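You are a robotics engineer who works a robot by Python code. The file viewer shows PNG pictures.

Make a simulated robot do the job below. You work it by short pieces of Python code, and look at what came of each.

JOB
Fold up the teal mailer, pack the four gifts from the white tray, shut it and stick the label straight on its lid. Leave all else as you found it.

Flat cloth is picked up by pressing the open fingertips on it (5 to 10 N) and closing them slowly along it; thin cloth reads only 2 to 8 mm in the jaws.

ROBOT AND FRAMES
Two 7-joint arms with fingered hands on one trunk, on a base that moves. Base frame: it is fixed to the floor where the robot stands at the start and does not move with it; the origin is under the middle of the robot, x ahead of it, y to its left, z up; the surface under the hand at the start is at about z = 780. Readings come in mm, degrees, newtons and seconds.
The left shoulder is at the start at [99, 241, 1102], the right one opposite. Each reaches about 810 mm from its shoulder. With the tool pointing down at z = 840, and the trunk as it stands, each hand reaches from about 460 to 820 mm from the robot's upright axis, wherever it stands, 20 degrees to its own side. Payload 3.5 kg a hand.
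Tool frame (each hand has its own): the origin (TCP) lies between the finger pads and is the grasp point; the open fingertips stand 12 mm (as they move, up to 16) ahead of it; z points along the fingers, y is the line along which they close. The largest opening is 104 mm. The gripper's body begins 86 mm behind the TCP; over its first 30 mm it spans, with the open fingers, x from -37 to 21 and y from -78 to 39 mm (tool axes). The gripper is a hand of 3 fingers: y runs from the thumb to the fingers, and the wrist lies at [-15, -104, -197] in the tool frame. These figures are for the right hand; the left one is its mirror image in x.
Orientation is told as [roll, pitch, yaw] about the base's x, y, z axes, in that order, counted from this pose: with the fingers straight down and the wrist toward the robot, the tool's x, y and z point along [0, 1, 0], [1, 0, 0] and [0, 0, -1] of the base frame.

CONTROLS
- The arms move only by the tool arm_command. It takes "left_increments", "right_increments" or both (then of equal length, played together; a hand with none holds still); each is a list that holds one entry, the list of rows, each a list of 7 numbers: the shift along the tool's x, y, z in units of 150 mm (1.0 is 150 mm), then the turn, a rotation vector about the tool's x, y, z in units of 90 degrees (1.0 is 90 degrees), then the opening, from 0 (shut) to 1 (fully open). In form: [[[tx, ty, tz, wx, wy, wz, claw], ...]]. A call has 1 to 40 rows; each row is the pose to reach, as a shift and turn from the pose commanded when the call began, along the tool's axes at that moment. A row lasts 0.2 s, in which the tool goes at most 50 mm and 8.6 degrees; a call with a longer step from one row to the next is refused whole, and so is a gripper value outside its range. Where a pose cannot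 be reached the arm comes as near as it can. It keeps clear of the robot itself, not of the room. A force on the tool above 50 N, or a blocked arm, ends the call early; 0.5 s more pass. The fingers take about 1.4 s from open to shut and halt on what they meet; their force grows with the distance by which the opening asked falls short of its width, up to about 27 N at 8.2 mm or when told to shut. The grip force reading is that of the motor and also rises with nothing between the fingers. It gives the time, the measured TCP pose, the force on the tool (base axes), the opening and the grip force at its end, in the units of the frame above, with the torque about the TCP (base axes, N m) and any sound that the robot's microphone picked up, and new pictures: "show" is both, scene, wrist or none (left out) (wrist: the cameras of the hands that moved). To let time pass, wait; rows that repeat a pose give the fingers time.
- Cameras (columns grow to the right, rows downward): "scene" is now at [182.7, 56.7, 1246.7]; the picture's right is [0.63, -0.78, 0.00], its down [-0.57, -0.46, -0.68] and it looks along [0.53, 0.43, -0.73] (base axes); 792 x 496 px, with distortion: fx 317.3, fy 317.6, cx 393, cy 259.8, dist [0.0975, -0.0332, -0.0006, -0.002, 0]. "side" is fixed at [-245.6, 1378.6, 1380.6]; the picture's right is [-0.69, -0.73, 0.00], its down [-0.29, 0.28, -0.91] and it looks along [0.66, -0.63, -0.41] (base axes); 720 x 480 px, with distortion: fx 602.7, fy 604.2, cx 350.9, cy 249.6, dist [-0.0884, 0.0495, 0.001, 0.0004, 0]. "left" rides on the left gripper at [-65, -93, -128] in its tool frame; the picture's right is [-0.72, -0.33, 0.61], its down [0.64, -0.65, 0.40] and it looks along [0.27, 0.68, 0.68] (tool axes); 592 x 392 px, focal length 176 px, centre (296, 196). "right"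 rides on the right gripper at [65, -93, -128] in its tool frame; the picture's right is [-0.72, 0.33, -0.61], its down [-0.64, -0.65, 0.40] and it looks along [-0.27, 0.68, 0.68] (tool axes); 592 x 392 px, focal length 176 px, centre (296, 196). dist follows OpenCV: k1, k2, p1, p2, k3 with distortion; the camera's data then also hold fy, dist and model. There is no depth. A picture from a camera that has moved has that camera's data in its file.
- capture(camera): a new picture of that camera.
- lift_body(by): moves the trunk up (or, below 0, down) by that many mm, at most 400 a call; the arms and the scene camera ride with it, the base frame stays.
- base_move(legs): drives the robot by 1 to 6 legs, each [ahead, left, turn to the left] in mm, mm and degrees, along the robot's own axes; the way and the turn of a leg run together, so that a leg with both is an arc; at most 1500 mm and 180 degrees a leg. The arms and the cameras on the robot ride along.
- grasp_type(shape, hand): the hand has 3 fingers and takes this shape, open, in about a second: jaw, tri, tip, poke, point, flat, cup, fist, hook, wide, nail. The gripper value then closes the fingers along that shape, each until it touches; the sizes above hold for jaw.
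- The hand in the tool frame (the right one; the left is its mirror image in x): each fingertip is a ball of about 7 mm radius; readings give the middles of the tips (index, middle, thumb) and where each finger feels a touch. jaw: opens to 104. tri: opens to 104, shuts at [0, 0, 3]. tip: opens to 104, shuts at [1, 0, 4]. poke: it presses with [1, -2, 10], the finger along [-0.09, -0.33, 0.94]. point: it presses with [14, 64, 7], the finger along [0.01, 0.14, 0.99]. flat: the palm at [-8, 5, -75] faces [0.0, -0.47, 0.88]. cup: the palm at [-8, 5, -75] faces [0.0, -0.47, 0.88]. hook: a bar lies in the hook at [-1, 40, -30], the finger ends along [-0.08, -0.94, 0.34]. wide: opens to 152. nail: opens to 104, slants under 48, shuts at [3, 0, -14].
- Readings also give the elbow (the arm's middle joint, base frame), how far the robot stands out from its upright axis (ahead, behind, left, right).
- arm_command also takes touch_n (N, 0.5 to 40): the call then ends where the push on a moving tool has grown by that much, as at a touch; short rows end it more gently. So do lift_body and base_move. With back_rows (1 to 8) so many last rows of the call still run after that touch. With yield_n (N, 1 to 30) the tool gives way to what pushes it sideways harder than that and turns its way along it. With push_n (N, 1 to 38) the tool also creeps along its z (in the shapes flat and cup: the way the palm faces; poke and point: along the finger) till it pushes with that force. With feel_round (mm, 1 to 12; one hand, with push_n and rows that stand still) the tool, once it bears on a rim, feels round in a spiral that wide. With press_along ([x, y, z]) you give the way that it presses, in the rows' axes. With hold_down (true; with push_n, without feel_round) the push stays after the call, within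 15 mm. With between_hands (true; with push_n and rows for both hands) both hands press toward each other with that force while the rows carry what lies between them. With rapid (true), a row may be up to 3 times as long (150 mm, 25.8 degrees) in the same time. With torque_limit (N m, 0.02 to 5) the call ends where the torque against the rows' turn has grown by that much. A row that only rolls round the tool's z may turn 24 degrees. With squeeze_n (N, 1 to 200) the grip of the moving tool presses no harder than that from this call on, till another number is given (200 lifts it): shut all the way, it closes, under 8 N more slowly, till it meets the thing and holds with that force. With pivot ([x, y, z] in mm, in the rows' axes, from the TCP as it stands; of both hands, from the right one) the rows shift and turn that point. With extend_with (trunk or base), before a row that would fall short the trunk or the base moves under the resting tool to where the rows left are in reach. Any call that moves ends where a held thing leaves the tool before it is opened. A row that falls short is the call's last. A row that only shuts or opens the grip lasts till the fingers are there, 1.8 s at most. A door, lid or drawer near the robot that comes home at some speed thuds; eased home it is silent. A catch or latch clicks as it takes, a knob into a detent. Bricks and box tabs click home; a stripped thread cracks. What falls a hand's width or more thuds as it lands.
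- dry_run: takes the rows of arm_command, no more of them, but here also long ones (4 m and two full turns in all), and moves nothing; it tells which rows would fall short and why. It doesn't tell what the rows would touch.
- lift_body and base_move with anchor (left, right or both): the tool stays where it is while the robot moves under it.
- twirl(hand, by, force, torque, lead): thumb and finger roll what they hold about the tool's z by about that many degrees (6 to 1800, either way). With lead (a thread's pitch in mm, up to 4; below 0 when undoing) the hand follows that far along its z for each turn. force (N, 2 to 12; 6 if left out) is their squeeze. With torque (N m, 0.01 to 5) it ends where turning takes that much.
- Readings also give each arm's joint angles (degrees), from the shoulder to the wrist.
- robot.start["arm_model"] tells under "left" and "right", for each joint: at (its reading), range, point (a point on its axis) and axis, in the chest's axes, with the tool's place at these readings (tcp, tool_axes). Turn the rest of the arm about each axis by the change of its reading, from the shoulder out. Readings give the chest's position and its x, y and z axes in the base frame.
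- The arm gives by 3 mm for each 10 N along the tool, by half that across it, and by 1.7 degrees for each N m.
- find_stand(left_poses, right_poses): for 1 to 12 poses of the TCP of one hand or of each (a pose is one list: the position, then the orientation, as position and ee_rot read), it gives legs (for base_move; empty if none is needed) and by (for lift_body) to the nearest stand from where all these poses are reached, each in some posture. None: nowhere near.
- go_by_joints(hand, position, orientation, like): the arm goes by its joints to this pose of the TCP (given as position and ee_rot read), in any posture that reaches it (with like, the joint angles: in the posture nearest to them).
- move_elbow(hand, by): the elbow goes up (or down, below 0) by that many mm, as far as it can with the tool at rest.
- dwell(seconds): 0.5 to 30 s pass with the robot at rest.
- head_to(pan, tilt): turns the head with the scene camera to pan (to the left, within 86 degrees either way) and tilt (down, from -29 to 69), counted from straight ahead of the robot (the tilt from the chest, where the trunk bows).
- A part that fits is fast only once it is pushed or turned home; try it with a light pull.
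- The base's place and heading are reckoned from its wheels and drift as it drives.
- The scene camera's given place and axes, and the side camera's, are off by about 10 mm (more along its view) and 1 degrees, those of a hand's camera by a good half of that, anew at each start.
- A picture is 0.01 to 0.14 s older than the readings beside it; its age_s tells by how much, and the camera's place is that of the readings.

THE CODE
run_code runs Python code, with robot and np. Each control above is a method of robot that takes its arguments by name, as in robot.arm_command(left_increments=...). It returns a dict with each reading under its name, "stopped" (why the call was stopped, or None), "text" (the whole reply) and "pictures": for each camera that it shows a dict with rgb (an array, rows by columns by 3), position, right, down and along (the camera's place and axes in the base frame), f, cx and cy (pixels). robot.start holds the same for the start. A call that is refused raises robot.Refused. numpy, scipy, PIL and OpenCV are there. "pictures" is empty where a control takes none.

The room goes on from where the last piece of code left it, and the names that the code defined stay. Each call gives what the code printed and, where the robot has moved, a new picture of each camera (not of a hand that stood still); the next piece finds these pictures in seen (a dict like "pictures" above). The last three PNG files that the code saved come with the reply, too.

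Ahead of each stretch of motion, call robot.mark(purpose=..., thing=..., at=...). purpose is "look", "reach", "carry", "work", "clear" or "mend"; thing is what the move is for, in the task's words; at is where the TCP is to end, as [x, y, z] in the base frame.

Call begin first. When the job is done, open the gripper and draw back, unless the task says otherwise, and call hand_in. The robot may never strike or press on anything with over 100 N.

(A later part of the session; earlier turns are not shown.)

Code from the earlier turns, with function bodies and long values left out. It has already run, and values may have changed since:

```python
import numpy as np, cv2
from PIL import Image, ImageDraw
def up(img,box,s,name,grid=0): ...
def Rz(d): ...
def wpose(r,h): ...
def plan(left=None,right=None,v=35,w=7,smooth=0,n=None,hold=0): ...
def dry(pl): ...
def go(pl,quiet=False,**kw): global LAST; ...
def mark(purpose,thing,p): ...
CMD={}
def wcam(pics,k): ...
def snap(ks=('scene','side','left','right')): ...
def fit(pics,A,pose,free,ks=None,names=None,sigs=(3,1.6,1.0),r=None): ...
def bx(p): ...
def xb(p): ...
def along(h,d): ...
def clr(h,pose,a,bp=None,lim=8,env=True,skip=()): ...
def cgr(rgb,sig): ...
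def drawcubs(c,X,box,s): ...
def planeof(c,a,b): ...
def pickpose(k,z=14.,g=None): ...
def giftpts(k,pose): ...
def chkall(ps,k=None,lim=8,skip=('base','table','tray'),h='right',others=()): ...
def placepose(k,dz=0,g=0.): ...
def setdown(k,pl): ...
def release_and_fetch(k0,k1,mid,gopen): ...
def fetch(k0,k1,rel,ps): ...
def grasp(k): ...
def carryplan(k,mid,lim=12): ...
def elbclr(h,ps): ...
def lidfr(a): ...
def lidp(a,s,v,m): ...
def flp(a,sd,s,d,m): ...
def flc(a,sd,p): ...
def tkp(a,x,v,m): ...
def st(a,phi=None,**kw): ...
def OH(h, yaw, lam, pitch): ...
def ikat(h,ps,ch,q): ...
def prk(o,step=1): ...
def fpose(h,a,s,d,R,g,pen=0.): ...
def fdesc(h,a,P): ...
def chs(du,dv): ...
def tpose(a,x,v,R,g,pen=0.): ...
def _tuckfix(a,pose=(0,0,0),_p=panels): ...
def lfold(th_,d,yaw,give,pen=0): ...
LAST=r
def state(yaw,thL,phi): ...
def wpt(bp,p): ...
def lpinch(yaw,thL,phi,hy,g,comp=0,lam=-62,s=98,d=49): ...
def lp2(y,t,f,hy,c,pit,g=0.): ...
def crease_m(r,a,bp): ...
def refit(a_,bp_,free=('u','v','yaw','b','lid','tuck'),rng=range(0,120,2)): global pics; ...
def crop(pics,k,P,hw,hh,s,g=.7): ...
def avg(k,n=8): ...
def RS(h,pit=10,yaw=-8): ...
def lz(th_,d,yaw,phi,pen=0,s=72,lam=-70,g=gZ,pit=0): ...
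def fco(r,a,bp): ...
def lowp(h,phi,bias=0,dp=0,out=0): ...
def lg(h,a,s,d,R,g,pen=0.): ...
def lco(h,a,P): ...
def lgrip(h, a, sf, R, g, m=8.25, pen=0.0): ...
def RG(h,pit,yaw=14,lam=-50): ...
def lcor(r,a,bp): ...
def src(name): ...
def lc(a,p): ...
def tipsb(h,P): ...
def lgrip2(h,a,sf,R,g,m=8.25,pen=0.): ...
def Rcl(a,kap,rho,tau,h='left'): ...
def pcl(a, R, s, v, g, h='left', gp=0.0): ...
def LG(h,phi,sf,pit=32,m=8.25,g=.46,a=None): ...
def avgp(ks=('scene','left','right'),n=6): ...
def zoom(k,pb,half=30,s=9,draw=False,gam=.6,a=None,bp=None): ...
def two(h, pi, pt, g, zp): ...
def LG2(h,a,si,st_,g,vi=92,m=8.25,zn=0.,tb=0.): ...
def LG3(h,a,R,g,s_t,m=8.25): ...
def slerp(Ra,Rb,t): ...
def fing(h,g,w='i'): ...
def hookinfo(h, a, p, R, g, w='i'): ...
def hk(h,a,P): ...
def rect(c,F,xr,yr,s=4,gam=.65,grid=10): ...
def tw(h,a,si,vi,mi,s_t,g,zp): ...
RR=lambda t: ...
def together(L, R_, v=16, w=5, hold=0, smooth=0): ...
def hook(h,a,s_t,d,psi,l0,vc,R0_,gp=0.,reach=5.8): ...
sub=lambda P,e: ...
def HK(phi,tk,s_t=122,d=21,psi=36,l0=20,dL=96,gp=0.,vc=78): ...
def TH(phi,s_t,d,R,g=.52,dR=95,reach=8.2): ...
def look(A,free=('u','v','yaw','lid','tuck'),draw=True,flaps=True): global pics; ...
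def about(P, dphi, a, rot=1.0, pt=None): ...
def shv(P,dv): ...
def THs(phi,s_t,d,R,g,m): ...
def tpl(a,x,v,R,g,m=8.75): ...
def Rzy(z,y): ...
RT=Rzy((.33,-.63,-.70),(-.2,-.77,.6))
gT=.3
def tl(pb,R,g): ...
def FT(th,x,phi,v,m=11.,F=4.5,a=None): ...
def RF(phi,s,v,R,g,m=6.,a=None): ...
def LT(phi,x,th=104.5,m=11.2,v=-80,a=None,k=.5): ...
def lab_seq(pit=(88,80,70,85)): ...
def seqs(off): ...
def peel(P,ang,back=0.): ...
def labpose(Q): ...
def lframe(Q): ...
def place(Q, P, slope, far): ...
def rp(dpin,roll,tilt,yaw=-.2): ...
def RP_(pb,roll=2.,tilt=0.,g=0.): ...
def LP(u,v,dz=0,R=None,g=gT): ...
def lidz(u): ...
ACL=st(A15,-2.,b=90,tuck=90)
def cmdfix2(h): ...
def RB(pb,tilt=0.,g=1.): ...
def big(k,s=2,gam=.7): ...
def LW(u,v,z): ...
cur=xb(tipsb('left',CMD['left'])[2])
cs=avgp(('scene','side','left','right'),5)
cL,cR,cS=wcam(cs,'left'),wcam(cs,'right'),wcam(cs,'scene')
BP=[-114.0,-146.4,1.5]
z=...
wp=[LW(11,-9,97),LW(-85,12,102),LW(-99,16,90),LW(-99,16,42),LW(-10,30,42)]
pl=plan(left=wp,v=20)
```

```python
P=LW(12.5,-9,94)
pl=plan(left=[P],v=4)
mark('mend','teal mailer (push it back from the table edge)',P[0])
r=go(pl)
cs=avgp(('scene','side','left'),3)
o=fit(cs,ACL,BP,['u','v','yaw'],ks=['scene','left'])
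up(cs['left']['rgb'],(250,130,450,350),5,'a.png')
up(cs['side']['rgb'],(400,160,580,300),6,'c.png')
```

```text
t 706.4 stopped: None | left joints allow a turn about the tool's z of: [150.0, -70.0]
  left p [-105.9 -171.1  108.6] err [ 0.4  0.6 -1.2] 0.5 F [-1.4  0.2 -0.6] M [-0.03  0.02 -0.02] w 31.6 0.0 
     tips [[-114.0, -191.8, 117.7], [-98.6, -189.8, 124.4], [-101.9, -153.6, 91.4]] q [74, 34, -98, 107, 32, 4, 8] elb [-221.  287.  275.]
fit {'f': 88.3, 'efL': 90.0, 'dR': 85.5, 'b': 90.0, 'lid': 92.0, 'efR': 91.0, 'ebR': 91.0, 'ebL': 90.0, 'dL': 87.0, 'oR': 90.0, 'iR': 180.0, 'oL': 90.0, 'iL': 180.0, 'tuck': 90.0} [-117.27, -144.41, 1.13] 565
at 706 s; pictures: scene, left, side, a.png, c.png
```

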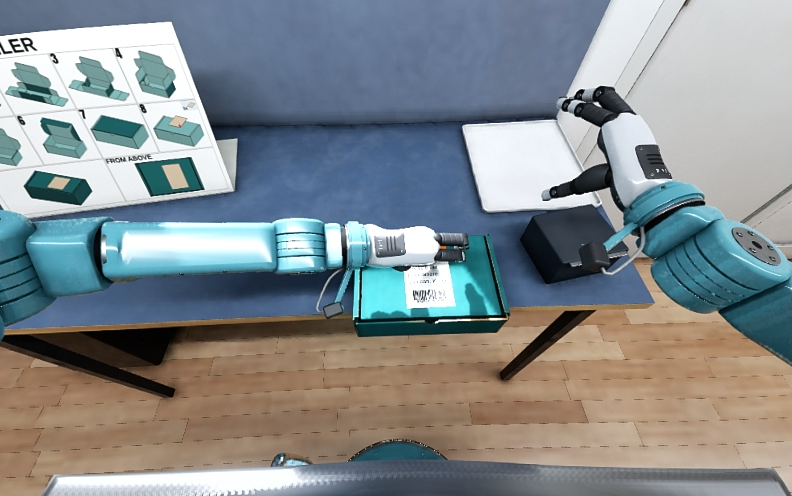

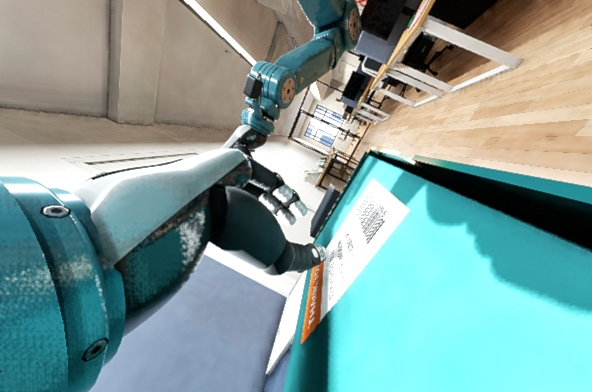

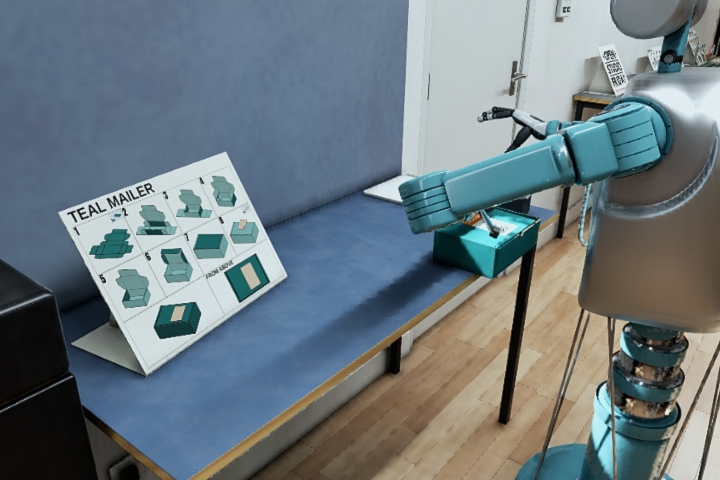

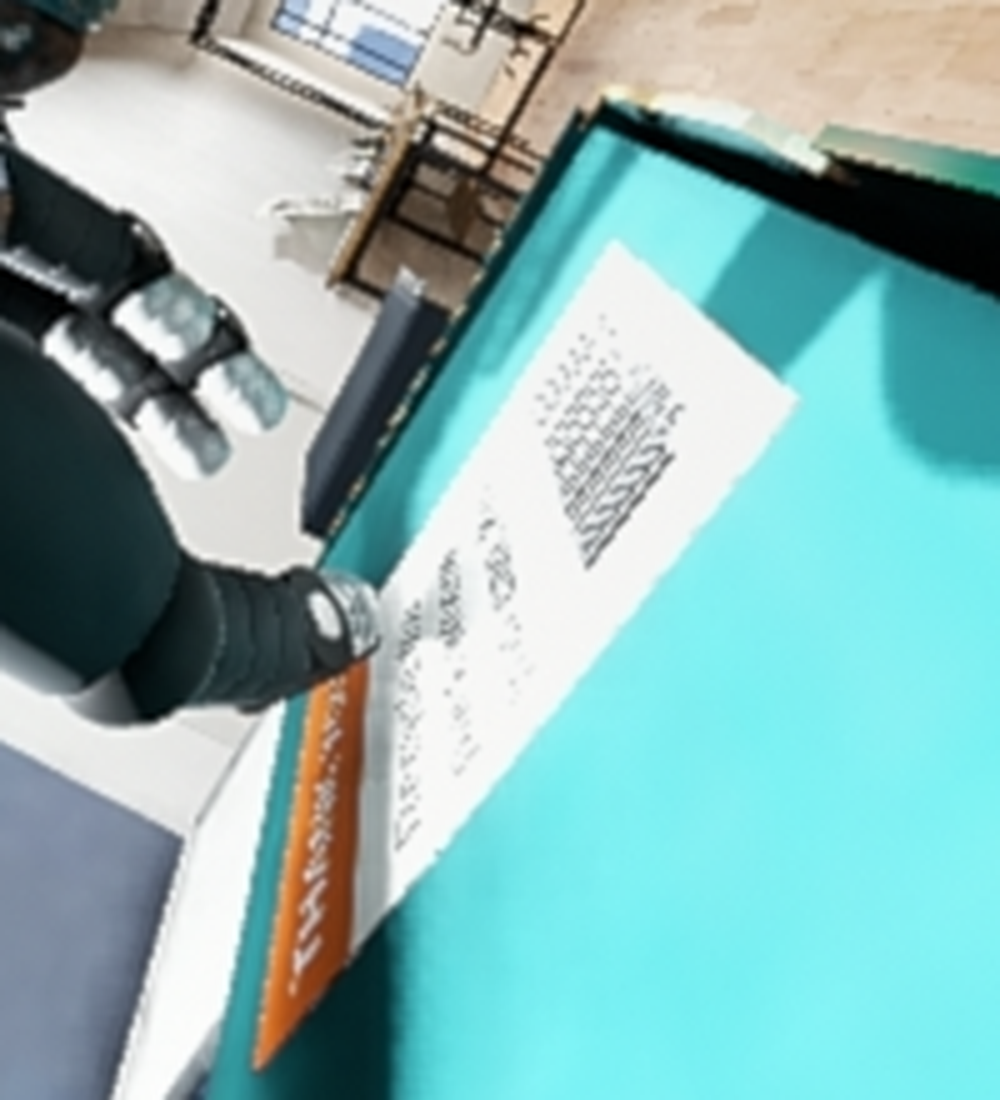

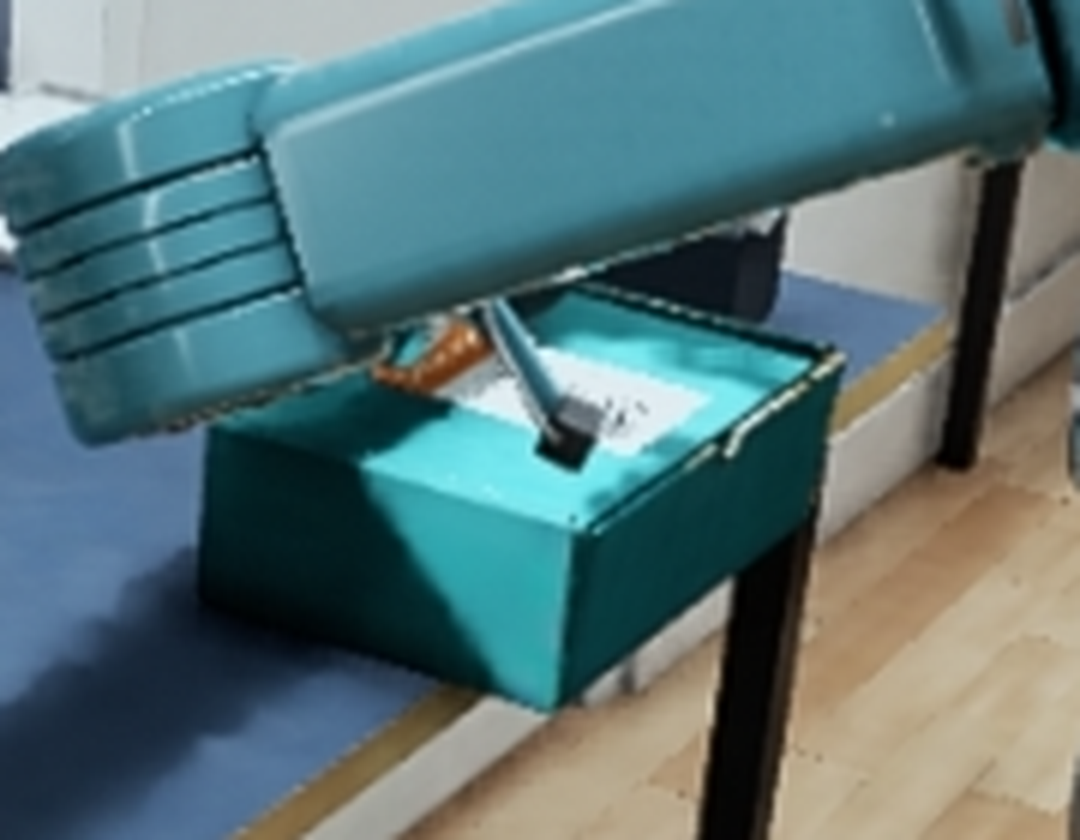

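```python
BP=[-117.3,-144.4,1.1]
RP=Rz(-3.5)@RT
T_=lambda u,v,z,R=None: tl(np.array([u,v,z],float),RT if R is None else R,gT)
wp=[T_(-10,-4,108),T_(-85,14,112,RP),T_(-106,16,96,RP),T_(-106,16,54,RP),T_(-97,16,41,RP)]
pl1=plan(left=wp,v=22,smooth=1)
for P in pl1['left']: print(np.round(xb(tipsb('left',P)[2]),0),clr('left',P,ACL,lim=14))
d=dry(pl1);assert 'every row' in d['text']
assert min([min(clr('left',P,ACL,lim=30).values(),default=30) for P in pl1['left']])>7
mark('mend','teal mailer (push it back from the table edge)',T_(-5,26,41,RP)[0])
r=go(pl1)
cs=snap(('scene','left'))
o=fit(cs,ACL,BP,['u','v','yaw'],ks=['scene','left'])
if abs(o[1][0]-BP[0])<5 and r['stopped'] is None:
    pl2=plan(left=[T_(-5,26,41,RP)],v=9)
    d=dry(pl2);assert 'every row' in d['text']
    r=go(pl2)
cs=avgp(('scene','side','left'),3)
o=fit(cs,ACL,[-35,-133,1.],['u','v','yaw'],ks=['scene','left'])
rect(wcam(cs,'scene'),lambda x,y:np.array([y,-x,77.]),(-20,300),(-170,80),3.6).save('a.png')
```

```text
[ 6. -8. 99.] {}
[-13.  -3. 108.] {}
[-33.   1. 109.] {}
[-54.   7. 110.] {}
[-74.  11. 111.] {}
[-93.  15. 106.] {}
[-106.   16.   92.] {}
[-106.   16.   70.] {}
[-103.   16.   49.] {}
[-97.  16.  41.] {'thumb/front': 11.1, 'finger/front': 11.5}
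DRY 10 rows: every row is in reach
left fingertips at the last pose, as now bent (base frame): [[372.0, 189.0, 847.0], [387.0, 191.0, 853.0], [383.0, 228.0, 820.0]]
t 708.8 stopped: None | left joints allow a turn about the tool's z of: [130.0, -50.0]
  left p [-220.5 -144.1   59. ] err [0.3 2.4 2.2] 0.7 F [ 0.9  0.5 -0.2] M [-0.01 -0.01  0.02] w 30.1 0.1 
     tips [[-230.0, -164.1, 68.2], [-214.4, -163.3, 74.8], [-213.6, -128.1, 42.7]] q [54, 42, -95, 119, 21, 1, 0] elb [-292.  327.  218.]
fit {'f': 88.3, 'efL': 90.0, 'dR': 85.5, 'b': 90.0, 'lid': 92.0, 'efR': 91.0, 'ebR': 91.0, 'ebL': 90.0, 'dL': 87.0, 'oR': 90.0, 'iR': 180.0, 'oL': 90.0, 'iL': 180.0, 'tuck': 90.0} [-117.91, -144.89, 1.53] 440
DRY 12 rows: every row is in reach
left fingertips at the last pose, as now bent (base frame): [[462.0, 210.0, 846.0], [477.0, 212.0, 852.0], [474.0, 248.0, 821.0]]
t 711.7 stopped: None | left joints allow a turn about the tool's z of: [240.0, -80.0]
  left p [-130.  -134.5   58.5] err [-1.   0.3  1.7] 0.7 F [-1.1  0.6 -0.4] M [ 0.03 -0.03  0.03] w 29.4 0.0 {'left_touch': [None, [16.8, 21.3, 4.8], [7.2, -24.6, 5.5]]}
     tips [[-139.4, -154.5, 67.7], [-124.1, -153.7, 72.3], [-124.9, -119.2, 42.4]] q [72, 38, -105, 103, 24, 15, 10] elb [-236.  306.  266.]
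fit {'f': 88.3, 'efL': 90.0, 'dR': 85.5, 'b': 90.0, 'lid': 92.0, 'efR': 91.0, 'ebR': 91.0, 'ebL': 90.0, 'dL': 87.0, 'oR': 90.0, 'iR': 180.0, 'oL': 90.0, 'iL': 180.0, 'tuck': 90.0} [-35.83, -132.89, 3.88] 408
at 712 s; pictures: scene, left, side, a.png
```

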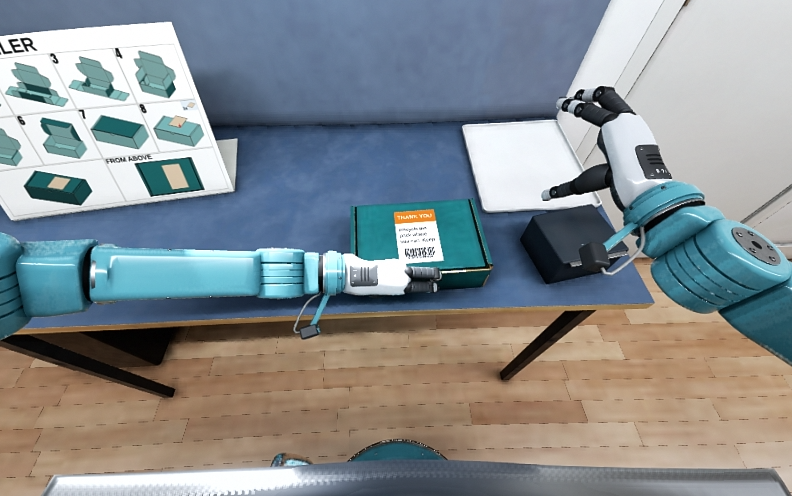

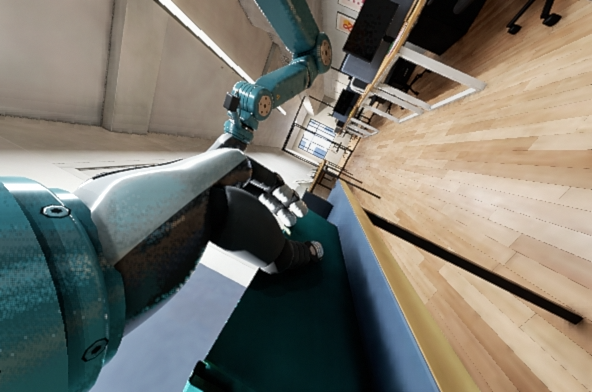

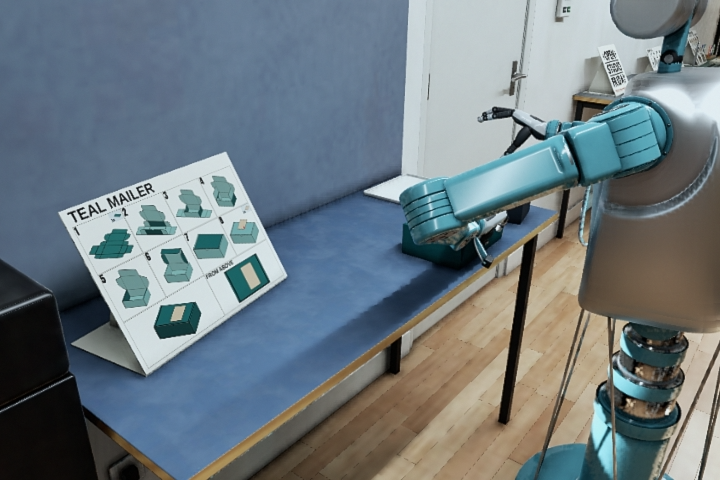

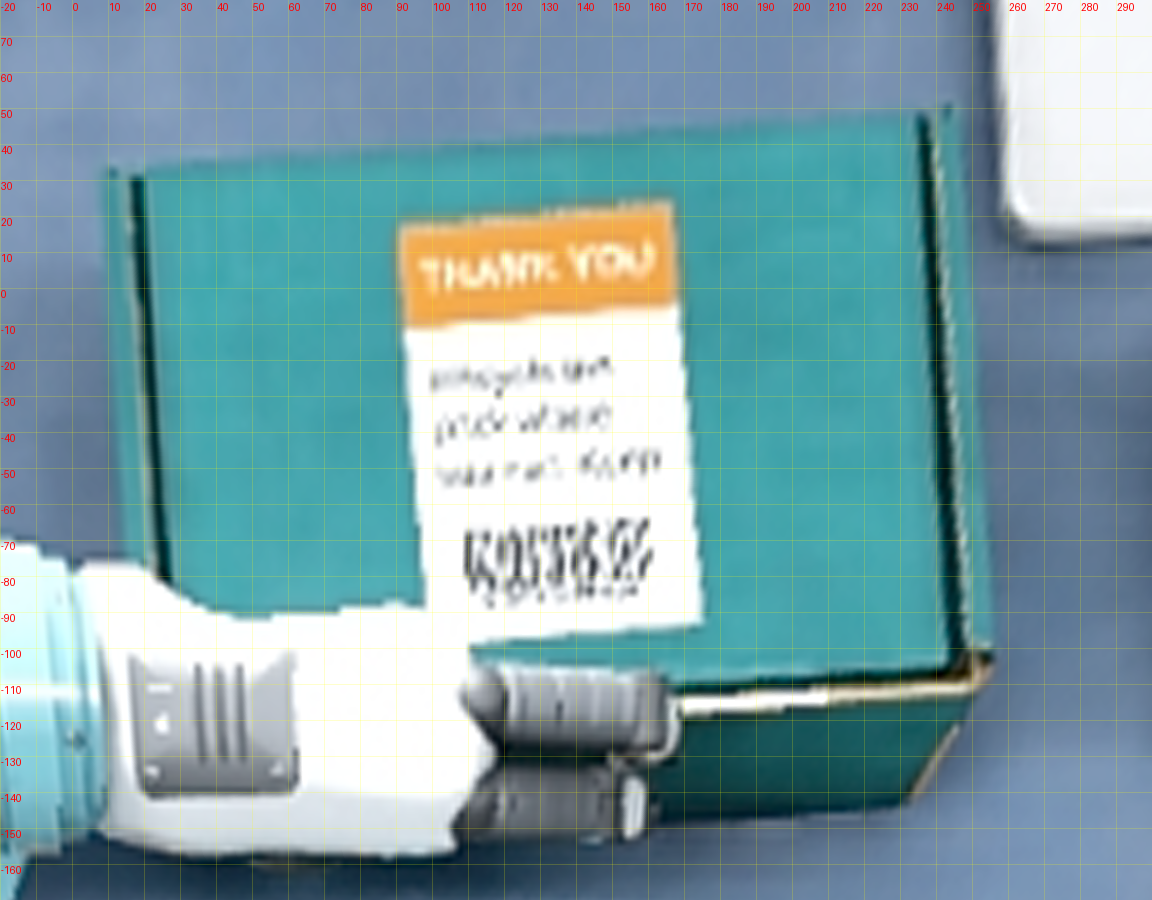

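```python
BP=[-35.8,-132.9,3.9]
cur=xb(tipsb('left',CMD['left'])[2]);print(cur)
wp=[T_(-98,cur[1]-1,48,RP),T_(-99,6,96,RP),T_(-84,-4,106),T_(-56,-19,98),T_(-53,-20,88)]
pl1=plan(left=wp,v=18,smooth=1)
for P in pl1['left']: print(np.round(xb(tipsb('left',P)[2]),0),clr('left',P,ACL,lim=10))
d=dry(pl1);assert 'every row' in d['text']
assert min([min(clr('left',P,ACL,lim=30).values(),default=30) for P in pl1['left'][1:-2]])>5
mark('reach','label on the lid',wp[-1][0])
r=go(pl1)
pl2=plan(left=[T_(49,-20,86.5)],v=8)
pl2['left']=[CMD['left']]*2+pl2['left']
mark('work','label on the lid',T_(49,-20,86.5)[0])
r=go(pl2,push_n=4,press_along=along('left',(0,0,-1)))
cmdfix2('left')
cs=avgp(('scene','side','left'),3)
o=fit(cs,ACL,BP,['u','v','yaw'],ks=['scene','left'])
rect(wcam(cs,'scene'),lambda x,y:np.array([y,-x,77.]),(-20,300),(-170,120),3.4).save('a.png')
```

```text
[-85.81738124  20.2830854   41.        ]
[-94.  20.  46.] {'thumb/front': 7.9, 'finger/front': 9.0}
[-98.  16.  59.] {}
[-99.  12.  75.] {}
[-99.   8.  89.] {}
[-92.   1. 101.] {}
[-80.  -6. 105.] {}
[-67. -13. 101.] {}
[-55. -19.  95.] {}
[-53. -20.  88.] {'thumb/lid': 7.3}
DRY 9 rows: every row is in reach
left fingertips at the last pose, as now bent (base frame): [[505.0, 175.0, 893.0], [521.0, 180.0, 899.0], [512.0, 214.0, 868.0]]
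t 714.0 stopped: None | left joints allow a turn about the tool's z of: [260.0, -70.0]
  left p [ -91.4 -172.7  103.9] err [0.3 0.6 0.1] 0.7 F [-0.3 -0.6 -0.6] M [ 0.01  0.01 -0.01] w 32.3 0.1 
     tips [[-98.7, -193.7, 113.0], [-83.1, -192.0, 118.9], [-87.3, -155.5, 86.9]] q [72, 33, -96, 104, 28, 3, 11] elb [-221.  286.  263.]
t 717.7 stopped: None | left joints allow a turn about the tool's z of: [250.0, -70.0]
  left p [   9.4 -165.8  101.8] err [0. 0. 0.] 0.0 F [-1.3 -0.2  5.6] M [0.08 0.01 0.01] w 33.7 0.1 {'left_touch': [None, None, [-1.9, -29.0, 11.8]]}
     tips [[2.1, -186.7, 110.9], [17.7, -185.0, 116.8], [14.3, -146.7, 84.4]] q [85, 23, -109, 78, 29, 23, 25] elb [-184.  237.  313.]
cmd left [   9.9 -165.6   99.6] was [   9.4 -165.8  101.8] meas [   9.4 -165.8  101.8]
fit {'f': 88.3, 'efL': 90.0, 'dR': 85.5, 'b': 90.0, 'lid': 92.0, 'efR': 91.0, 'ebR': 91.0, 'ebL': 90.0, 'dL': 87.0, 'oR': 90.0, 'iR': 180.0, 'oL': 90.0, 'iL': 180.0, 'tuck': 90.0} [-19.47, -127.92, 3.94] 260
at 718 s; pictures: scene, left, side, a.png
```

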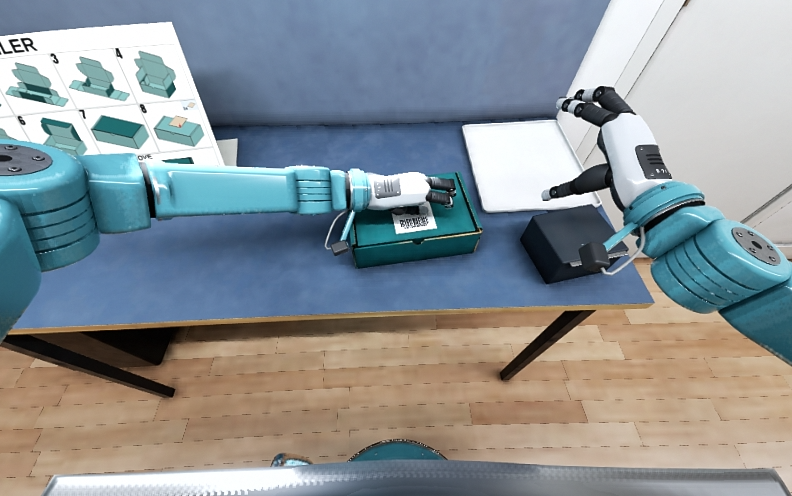

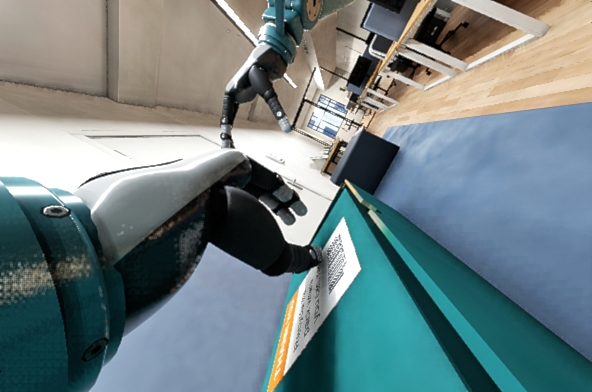

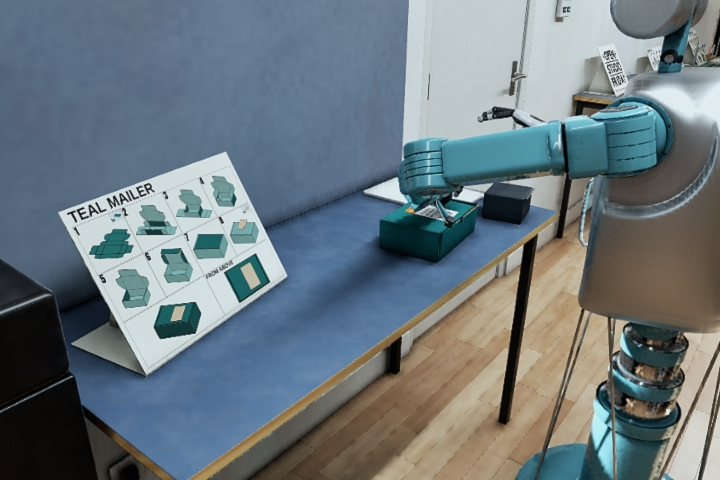

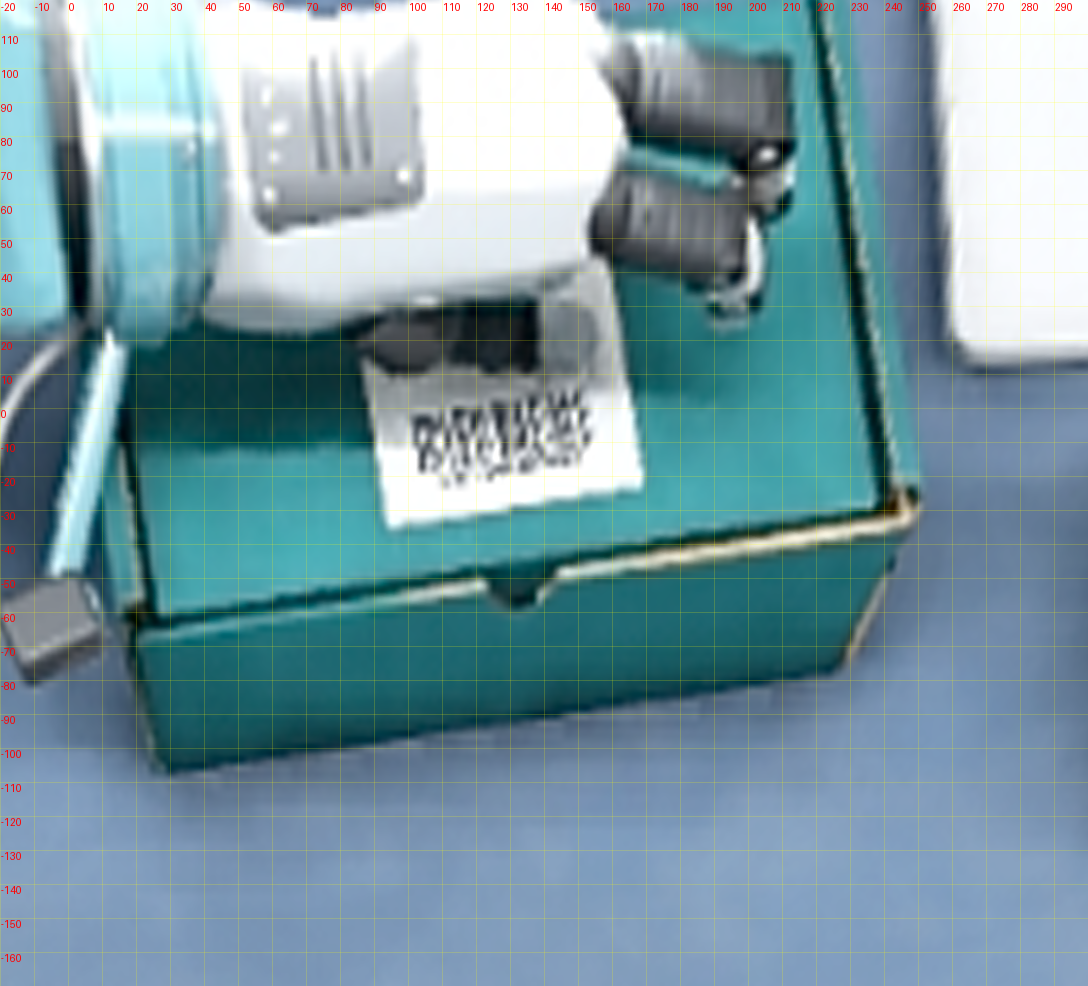

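```python
o=fit(cs,ACL,[28,-125,8.],['u','v','yaw'],ks=['scene','left']);BP=list(o[1])
p0,R0_,_=CMD['left']
wp=[(p0+np.array([0,2,22.]),R0_,gT),(p0+np.array([-25,70,80.]),R0_,.7),(p0+np.array([-70,200,125.]),R0_,1.)]
pl=plan(left=wp,v=32,smooth=1)
for P in pl['left']: print(np.round(P[0]),round(float(P[2]),2),clr('left',P,ACL,lim=15))
d=dry(pl)
print(LAST['left_elbow'])
```

```text
fit {'f': 88.3, 'efL': 90.0, 'dR': 85.5, 'b': 90.0, 'lid': 92.0, 'efR': 91.0, 'ebR': 91.0, 'ebL': 90.0, 'dL': 87.0, 'oR': 90.0, 'iR': 180.0, 'oL': 90.0, 'iL': 180.0, 'tuck': 90.0} [32.42, -121.69, 8.05] 545
[  10. -164.  114.] 0.3 {}
[   4. -147.  136.] 0.4 {}
[  -4. -126.  153.] 0.52 {}
[ -11. -106.  171.] 0.64 {}
[-20. -81. 185.] 0.73 {}
[-29. -55. 194.] 0.79 {}
[-38. -30. 202.] 0.85 {}
[-47.  -3. 212.] 0.91 {}
[-56.  22. 220.] 0.97 {}
[-60.  34. 225.] 1.0 {}
DRY 10 rows: every row is in reach
left fingertips at the last pose, as now bent (base frame): [[514.0, 384.0, 1013.0], [530.0, 388.0, 1020.0], [523.0, 425.0, 987.0]]
[376.3, 595.0, 1093.3]
at 718 s; pictures: scene, side
```

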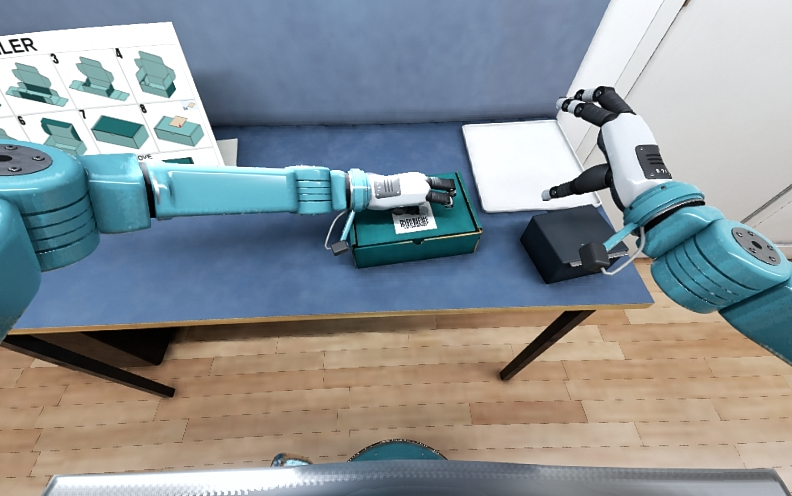

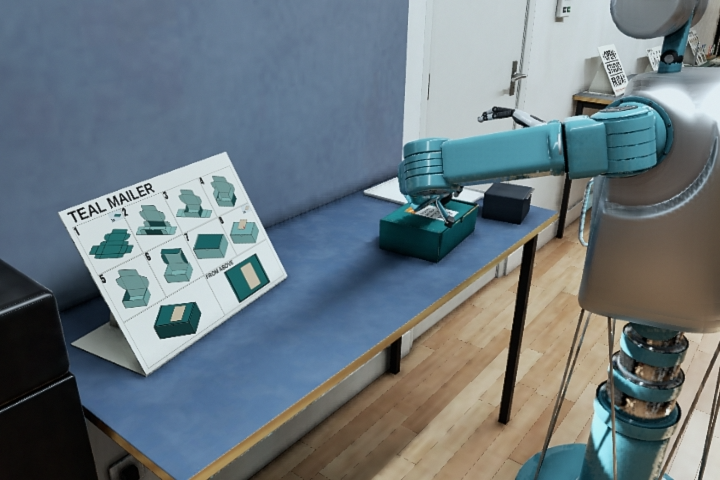

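```python
cur=xb(tipsb('left',CMD['left'])[2]);print(cur)
rows=[];pu,pv=cur[0],cur[1]
for u,v in((2,-20),(24,-20),(46,-20),(38,3)):
    zc=80.3+.04*u
    rows+=[T_(pu,pv,93),T_(u,v,93),T_(u,v,zc),T_(u,v,zc)];pu,pv=u,v
rows+=[rows[-1]]
print([np.round(P[0],1) for P in rows[2::4]])
pl={'left':rows};d=dry(pl);assert 'every row' in d['text']
mark('work','label on the lid',rows[-1][0])
r=go(pl)
p0,R0_,_=CMD['left']
wp=[(p0+np.array([0,2,24.]),R0_,gT),(p0+np.array([-40,65,82.]),R0_,.7),(p0+np.array([-115,180,125.]),R0_,1.)]
pl=plan(left=wp,v=32,smooth=1)
print([clr('left',P,ACL,lim=12) for P in pl['left']])
d=dry(pl);assert 'every row' in d['text']
mark('clear','teal mailer',wp[-1][0])
r=go(pl)
cs=avgp(('scene','side','left','right'),6)
o=fit(cs,ACL,BP,['u','v','yaw'],ks=['scene']);BP=list(o[1])
rect(wcam(cs,'scene'),lambda x,y:bx([y,-x,lidz(y)]),(-135,135),(-100,100),4.4).save('a.png')
up(cs['side']['rgb'],(340,160,560,300),5,'b.png')
up(cs['scene']['rgb'],(320,110,660,310),4,'c.png')
```

```text
[-21.90138173 -24.31773247  83.71688618]
[array([  34.1, -158.3,   96.2]), array([  55.8, -155.3,   97.1]), array([  77.6, -152.2,   98. ]), array([  66.5, -130.5,   97.6])]
DRY 17 rows: every row is in reach
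left fingertips at the last pose, as now bent (base frame): [[660.0, 234.0, 886.0], [675.0, 239.0, 893.0], [666.0, 276.0, 860.0]]
t 721.6 stopped: None | left joints allow a turn about the tool's z of: [250.0, -80.0]
  left p [  65.8 -131.    99.8] err [-0.7 -0.5  2.2] 0.6 F [-0.8  0.7  6.6] M [ 0.13 -0.05  0.02] w 31.4 0.0 {'left_mean force': [-0.79, 1.59, 5.72], 'left_touch': [None, None, [-1.9, -23.6, 11.7]]}
     tips [[60.1, -152.6, 108.8], [75.3, -149.6, 114.9], [69.7, -115.9, 86.0]] q [85, 22, -110, 66, 27, 29, 29] elb [-180.  229.  309.]
[{}, {}, {}, {}, {}, {}, {}, {}, {}, {}]
DRY 10 rows: every row is in reach
left fingertips at the last pose, as now bent (base frame): [[526.0, 400.0, 1011.0], [541.0, 405.0, 1018.0], [531.0, 438.0, 989.0]]
t 724.1 stopped: None | left joints allow a turn about the tool's z of: [240.0, -30.0]
  left p [-49.6  47.7 222.9] err [-1.  -1.7  0.3] 0.4 F [-0.8  0.5 -0.2] M [ 0.    0.01 -0.01] w 99.2 0.0 
     tips [[-58.8, -0.8, 253.9], [-42.8, 1.8, 259.3], [-43.1, 93.0, 186.0]] q [115, 65, -126, 111, 17, 30, 40] elb [-308.  406.  413.]
fit {'f': 88.3, 'efL': 90.0, 'dR': 85.5, 'b': 90.0, 'lid': 92.0, 'efR': 91.0, 'ebR': 91.0, 'ebL': 90.0, 'dL': 87.0, 'oR': 90.0, 'iR': 180.0, 'oL': 90.0, 'iL': 180.0, 'tuck': 90.0} [31.42, -118.71, 8.41] 477
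at 724 s; pictures: scene, left, side, a.png, b.png, c.png
```

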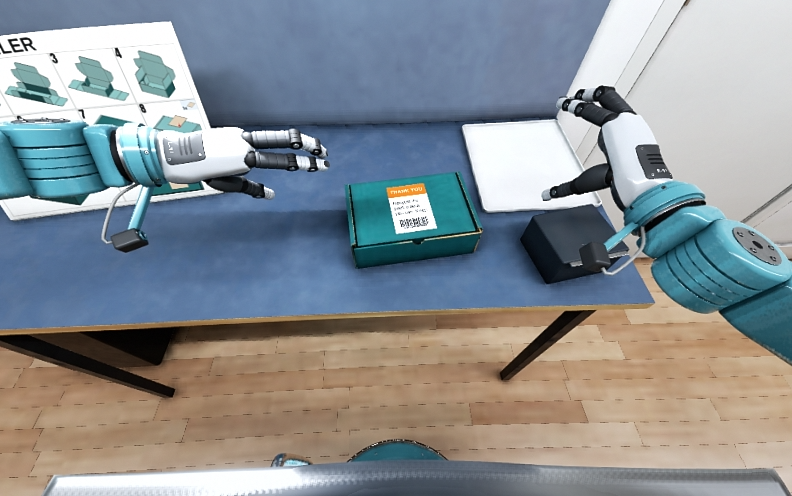

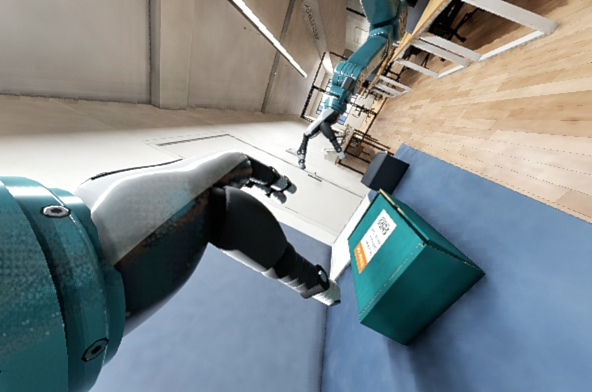

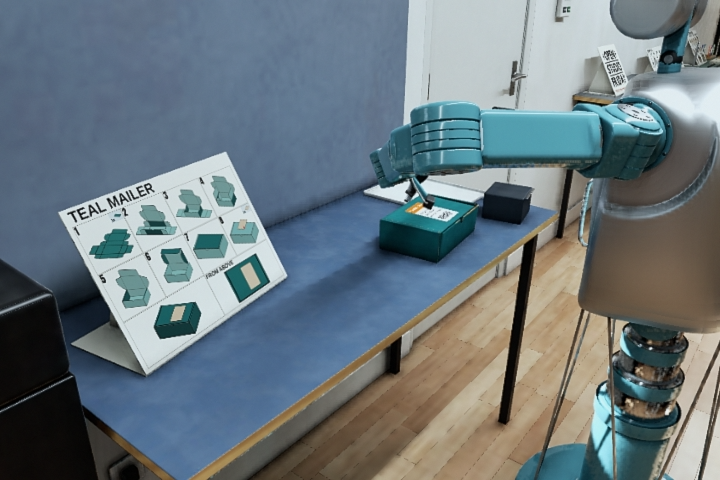

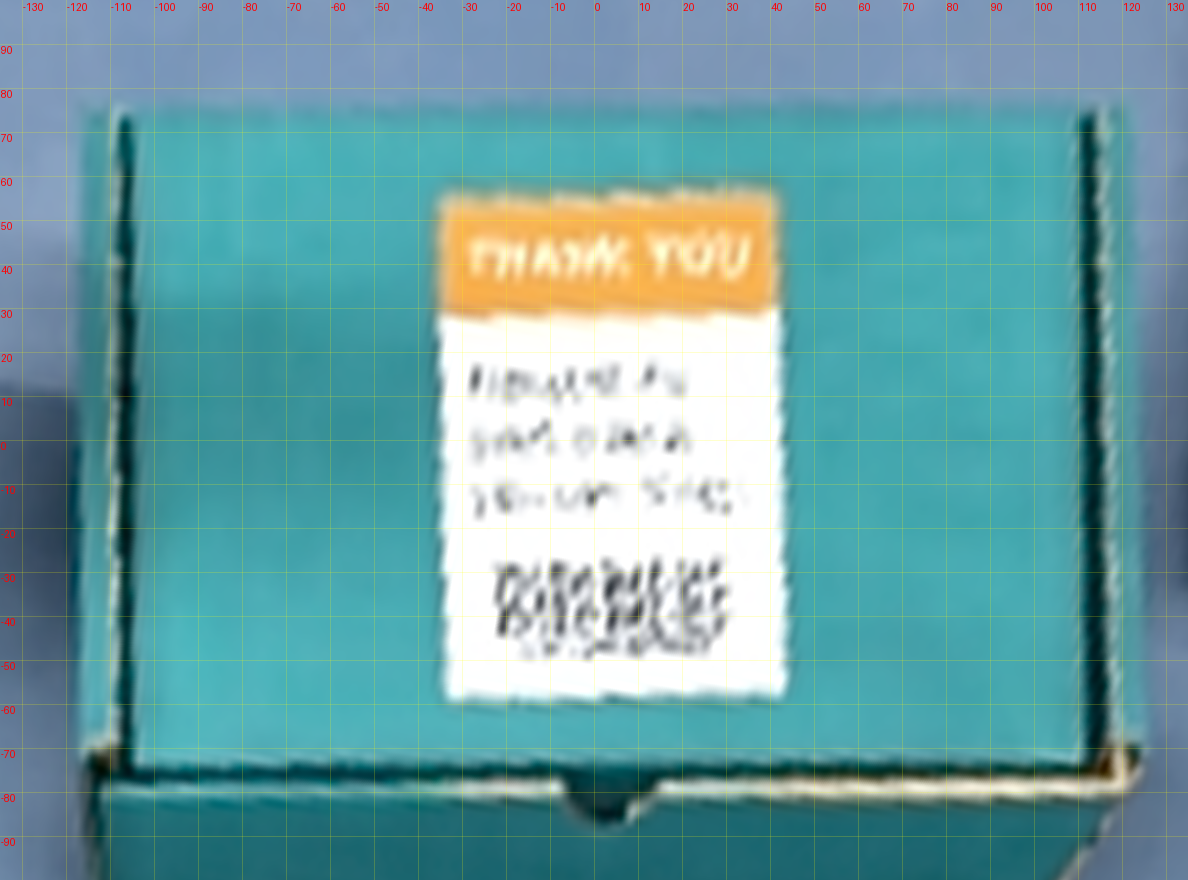

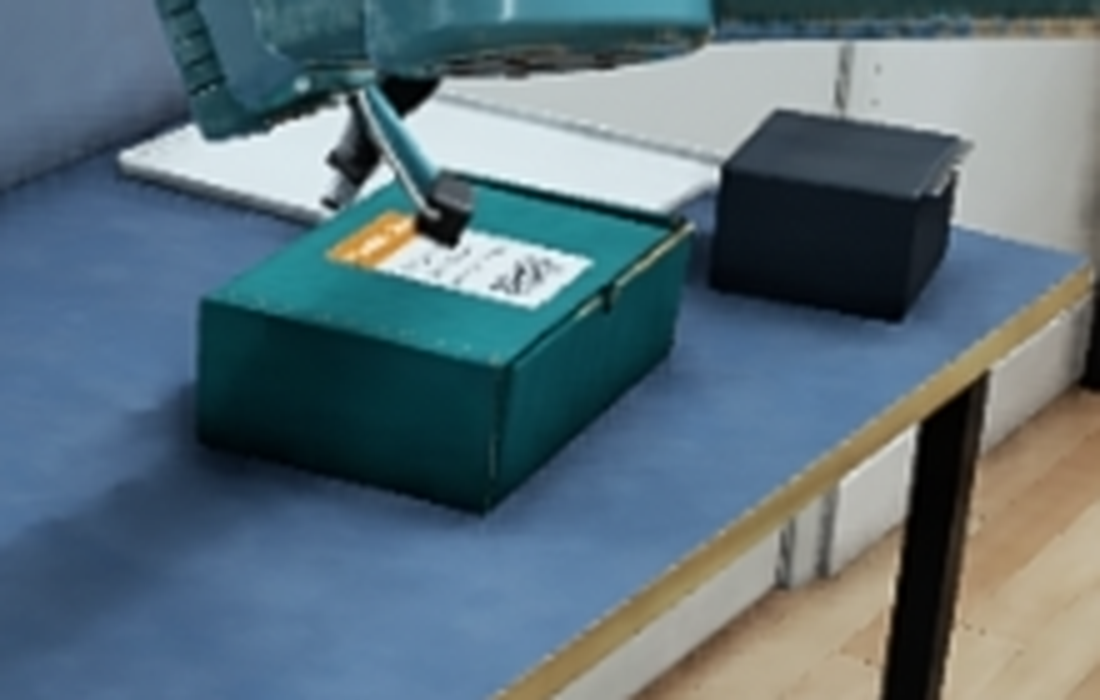

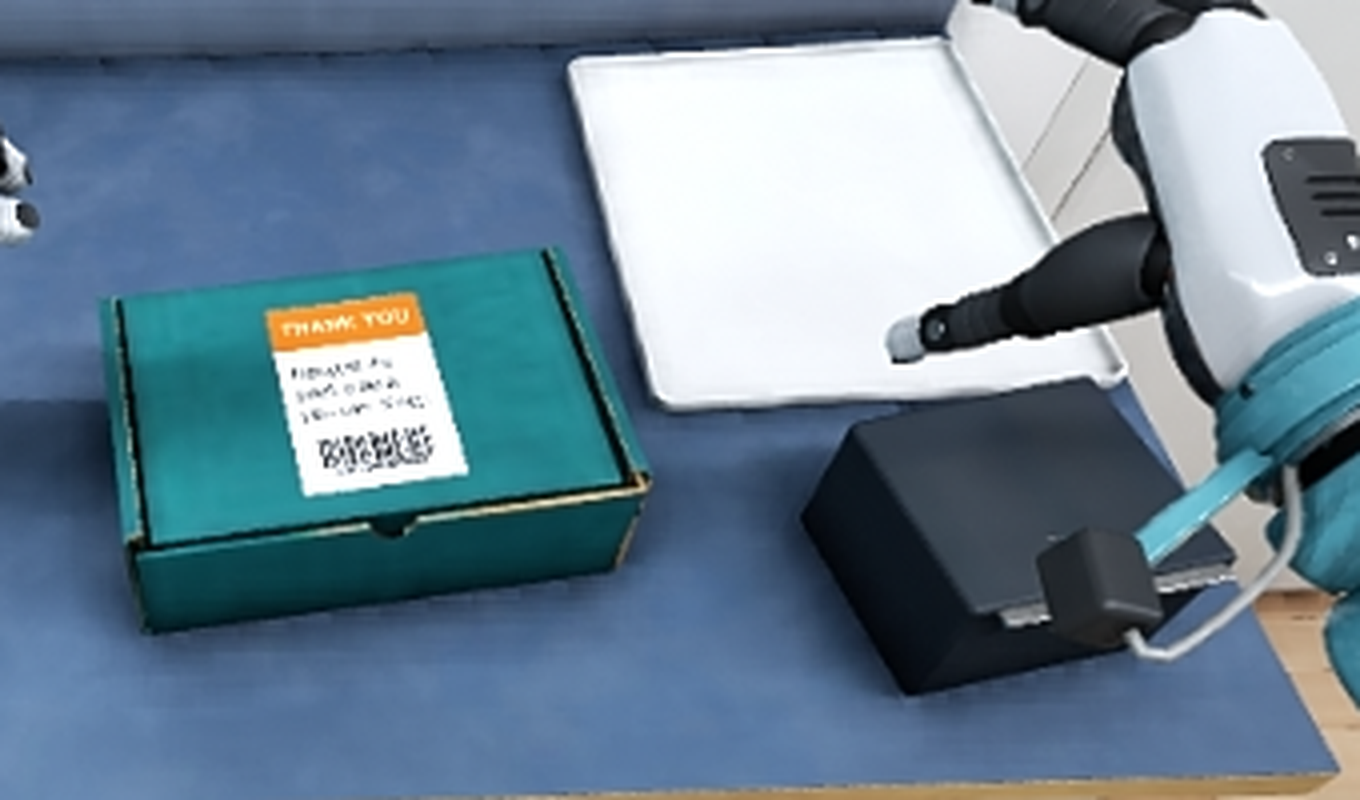

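```python
s0=robot.start['pictures']['side']['rgb'];s1=cs['side']['rgb']
A_=np.vstack([s0[120:400,30:600],s1[120:400,30:600]])
Image.fromarray((255*(A_/255.)**.75).astype(np.uint8)).resize((1140,1120),Image.BICUBIC).save('a.png')
up(cs['left']['rgb'],(330,170,500,360),6,'b.png')
print(LAST['left_grip_width'],LAST['right_grip_width'])
```

```text
99.2 102.1
at 724 s; pictures: a.png, b.png
```

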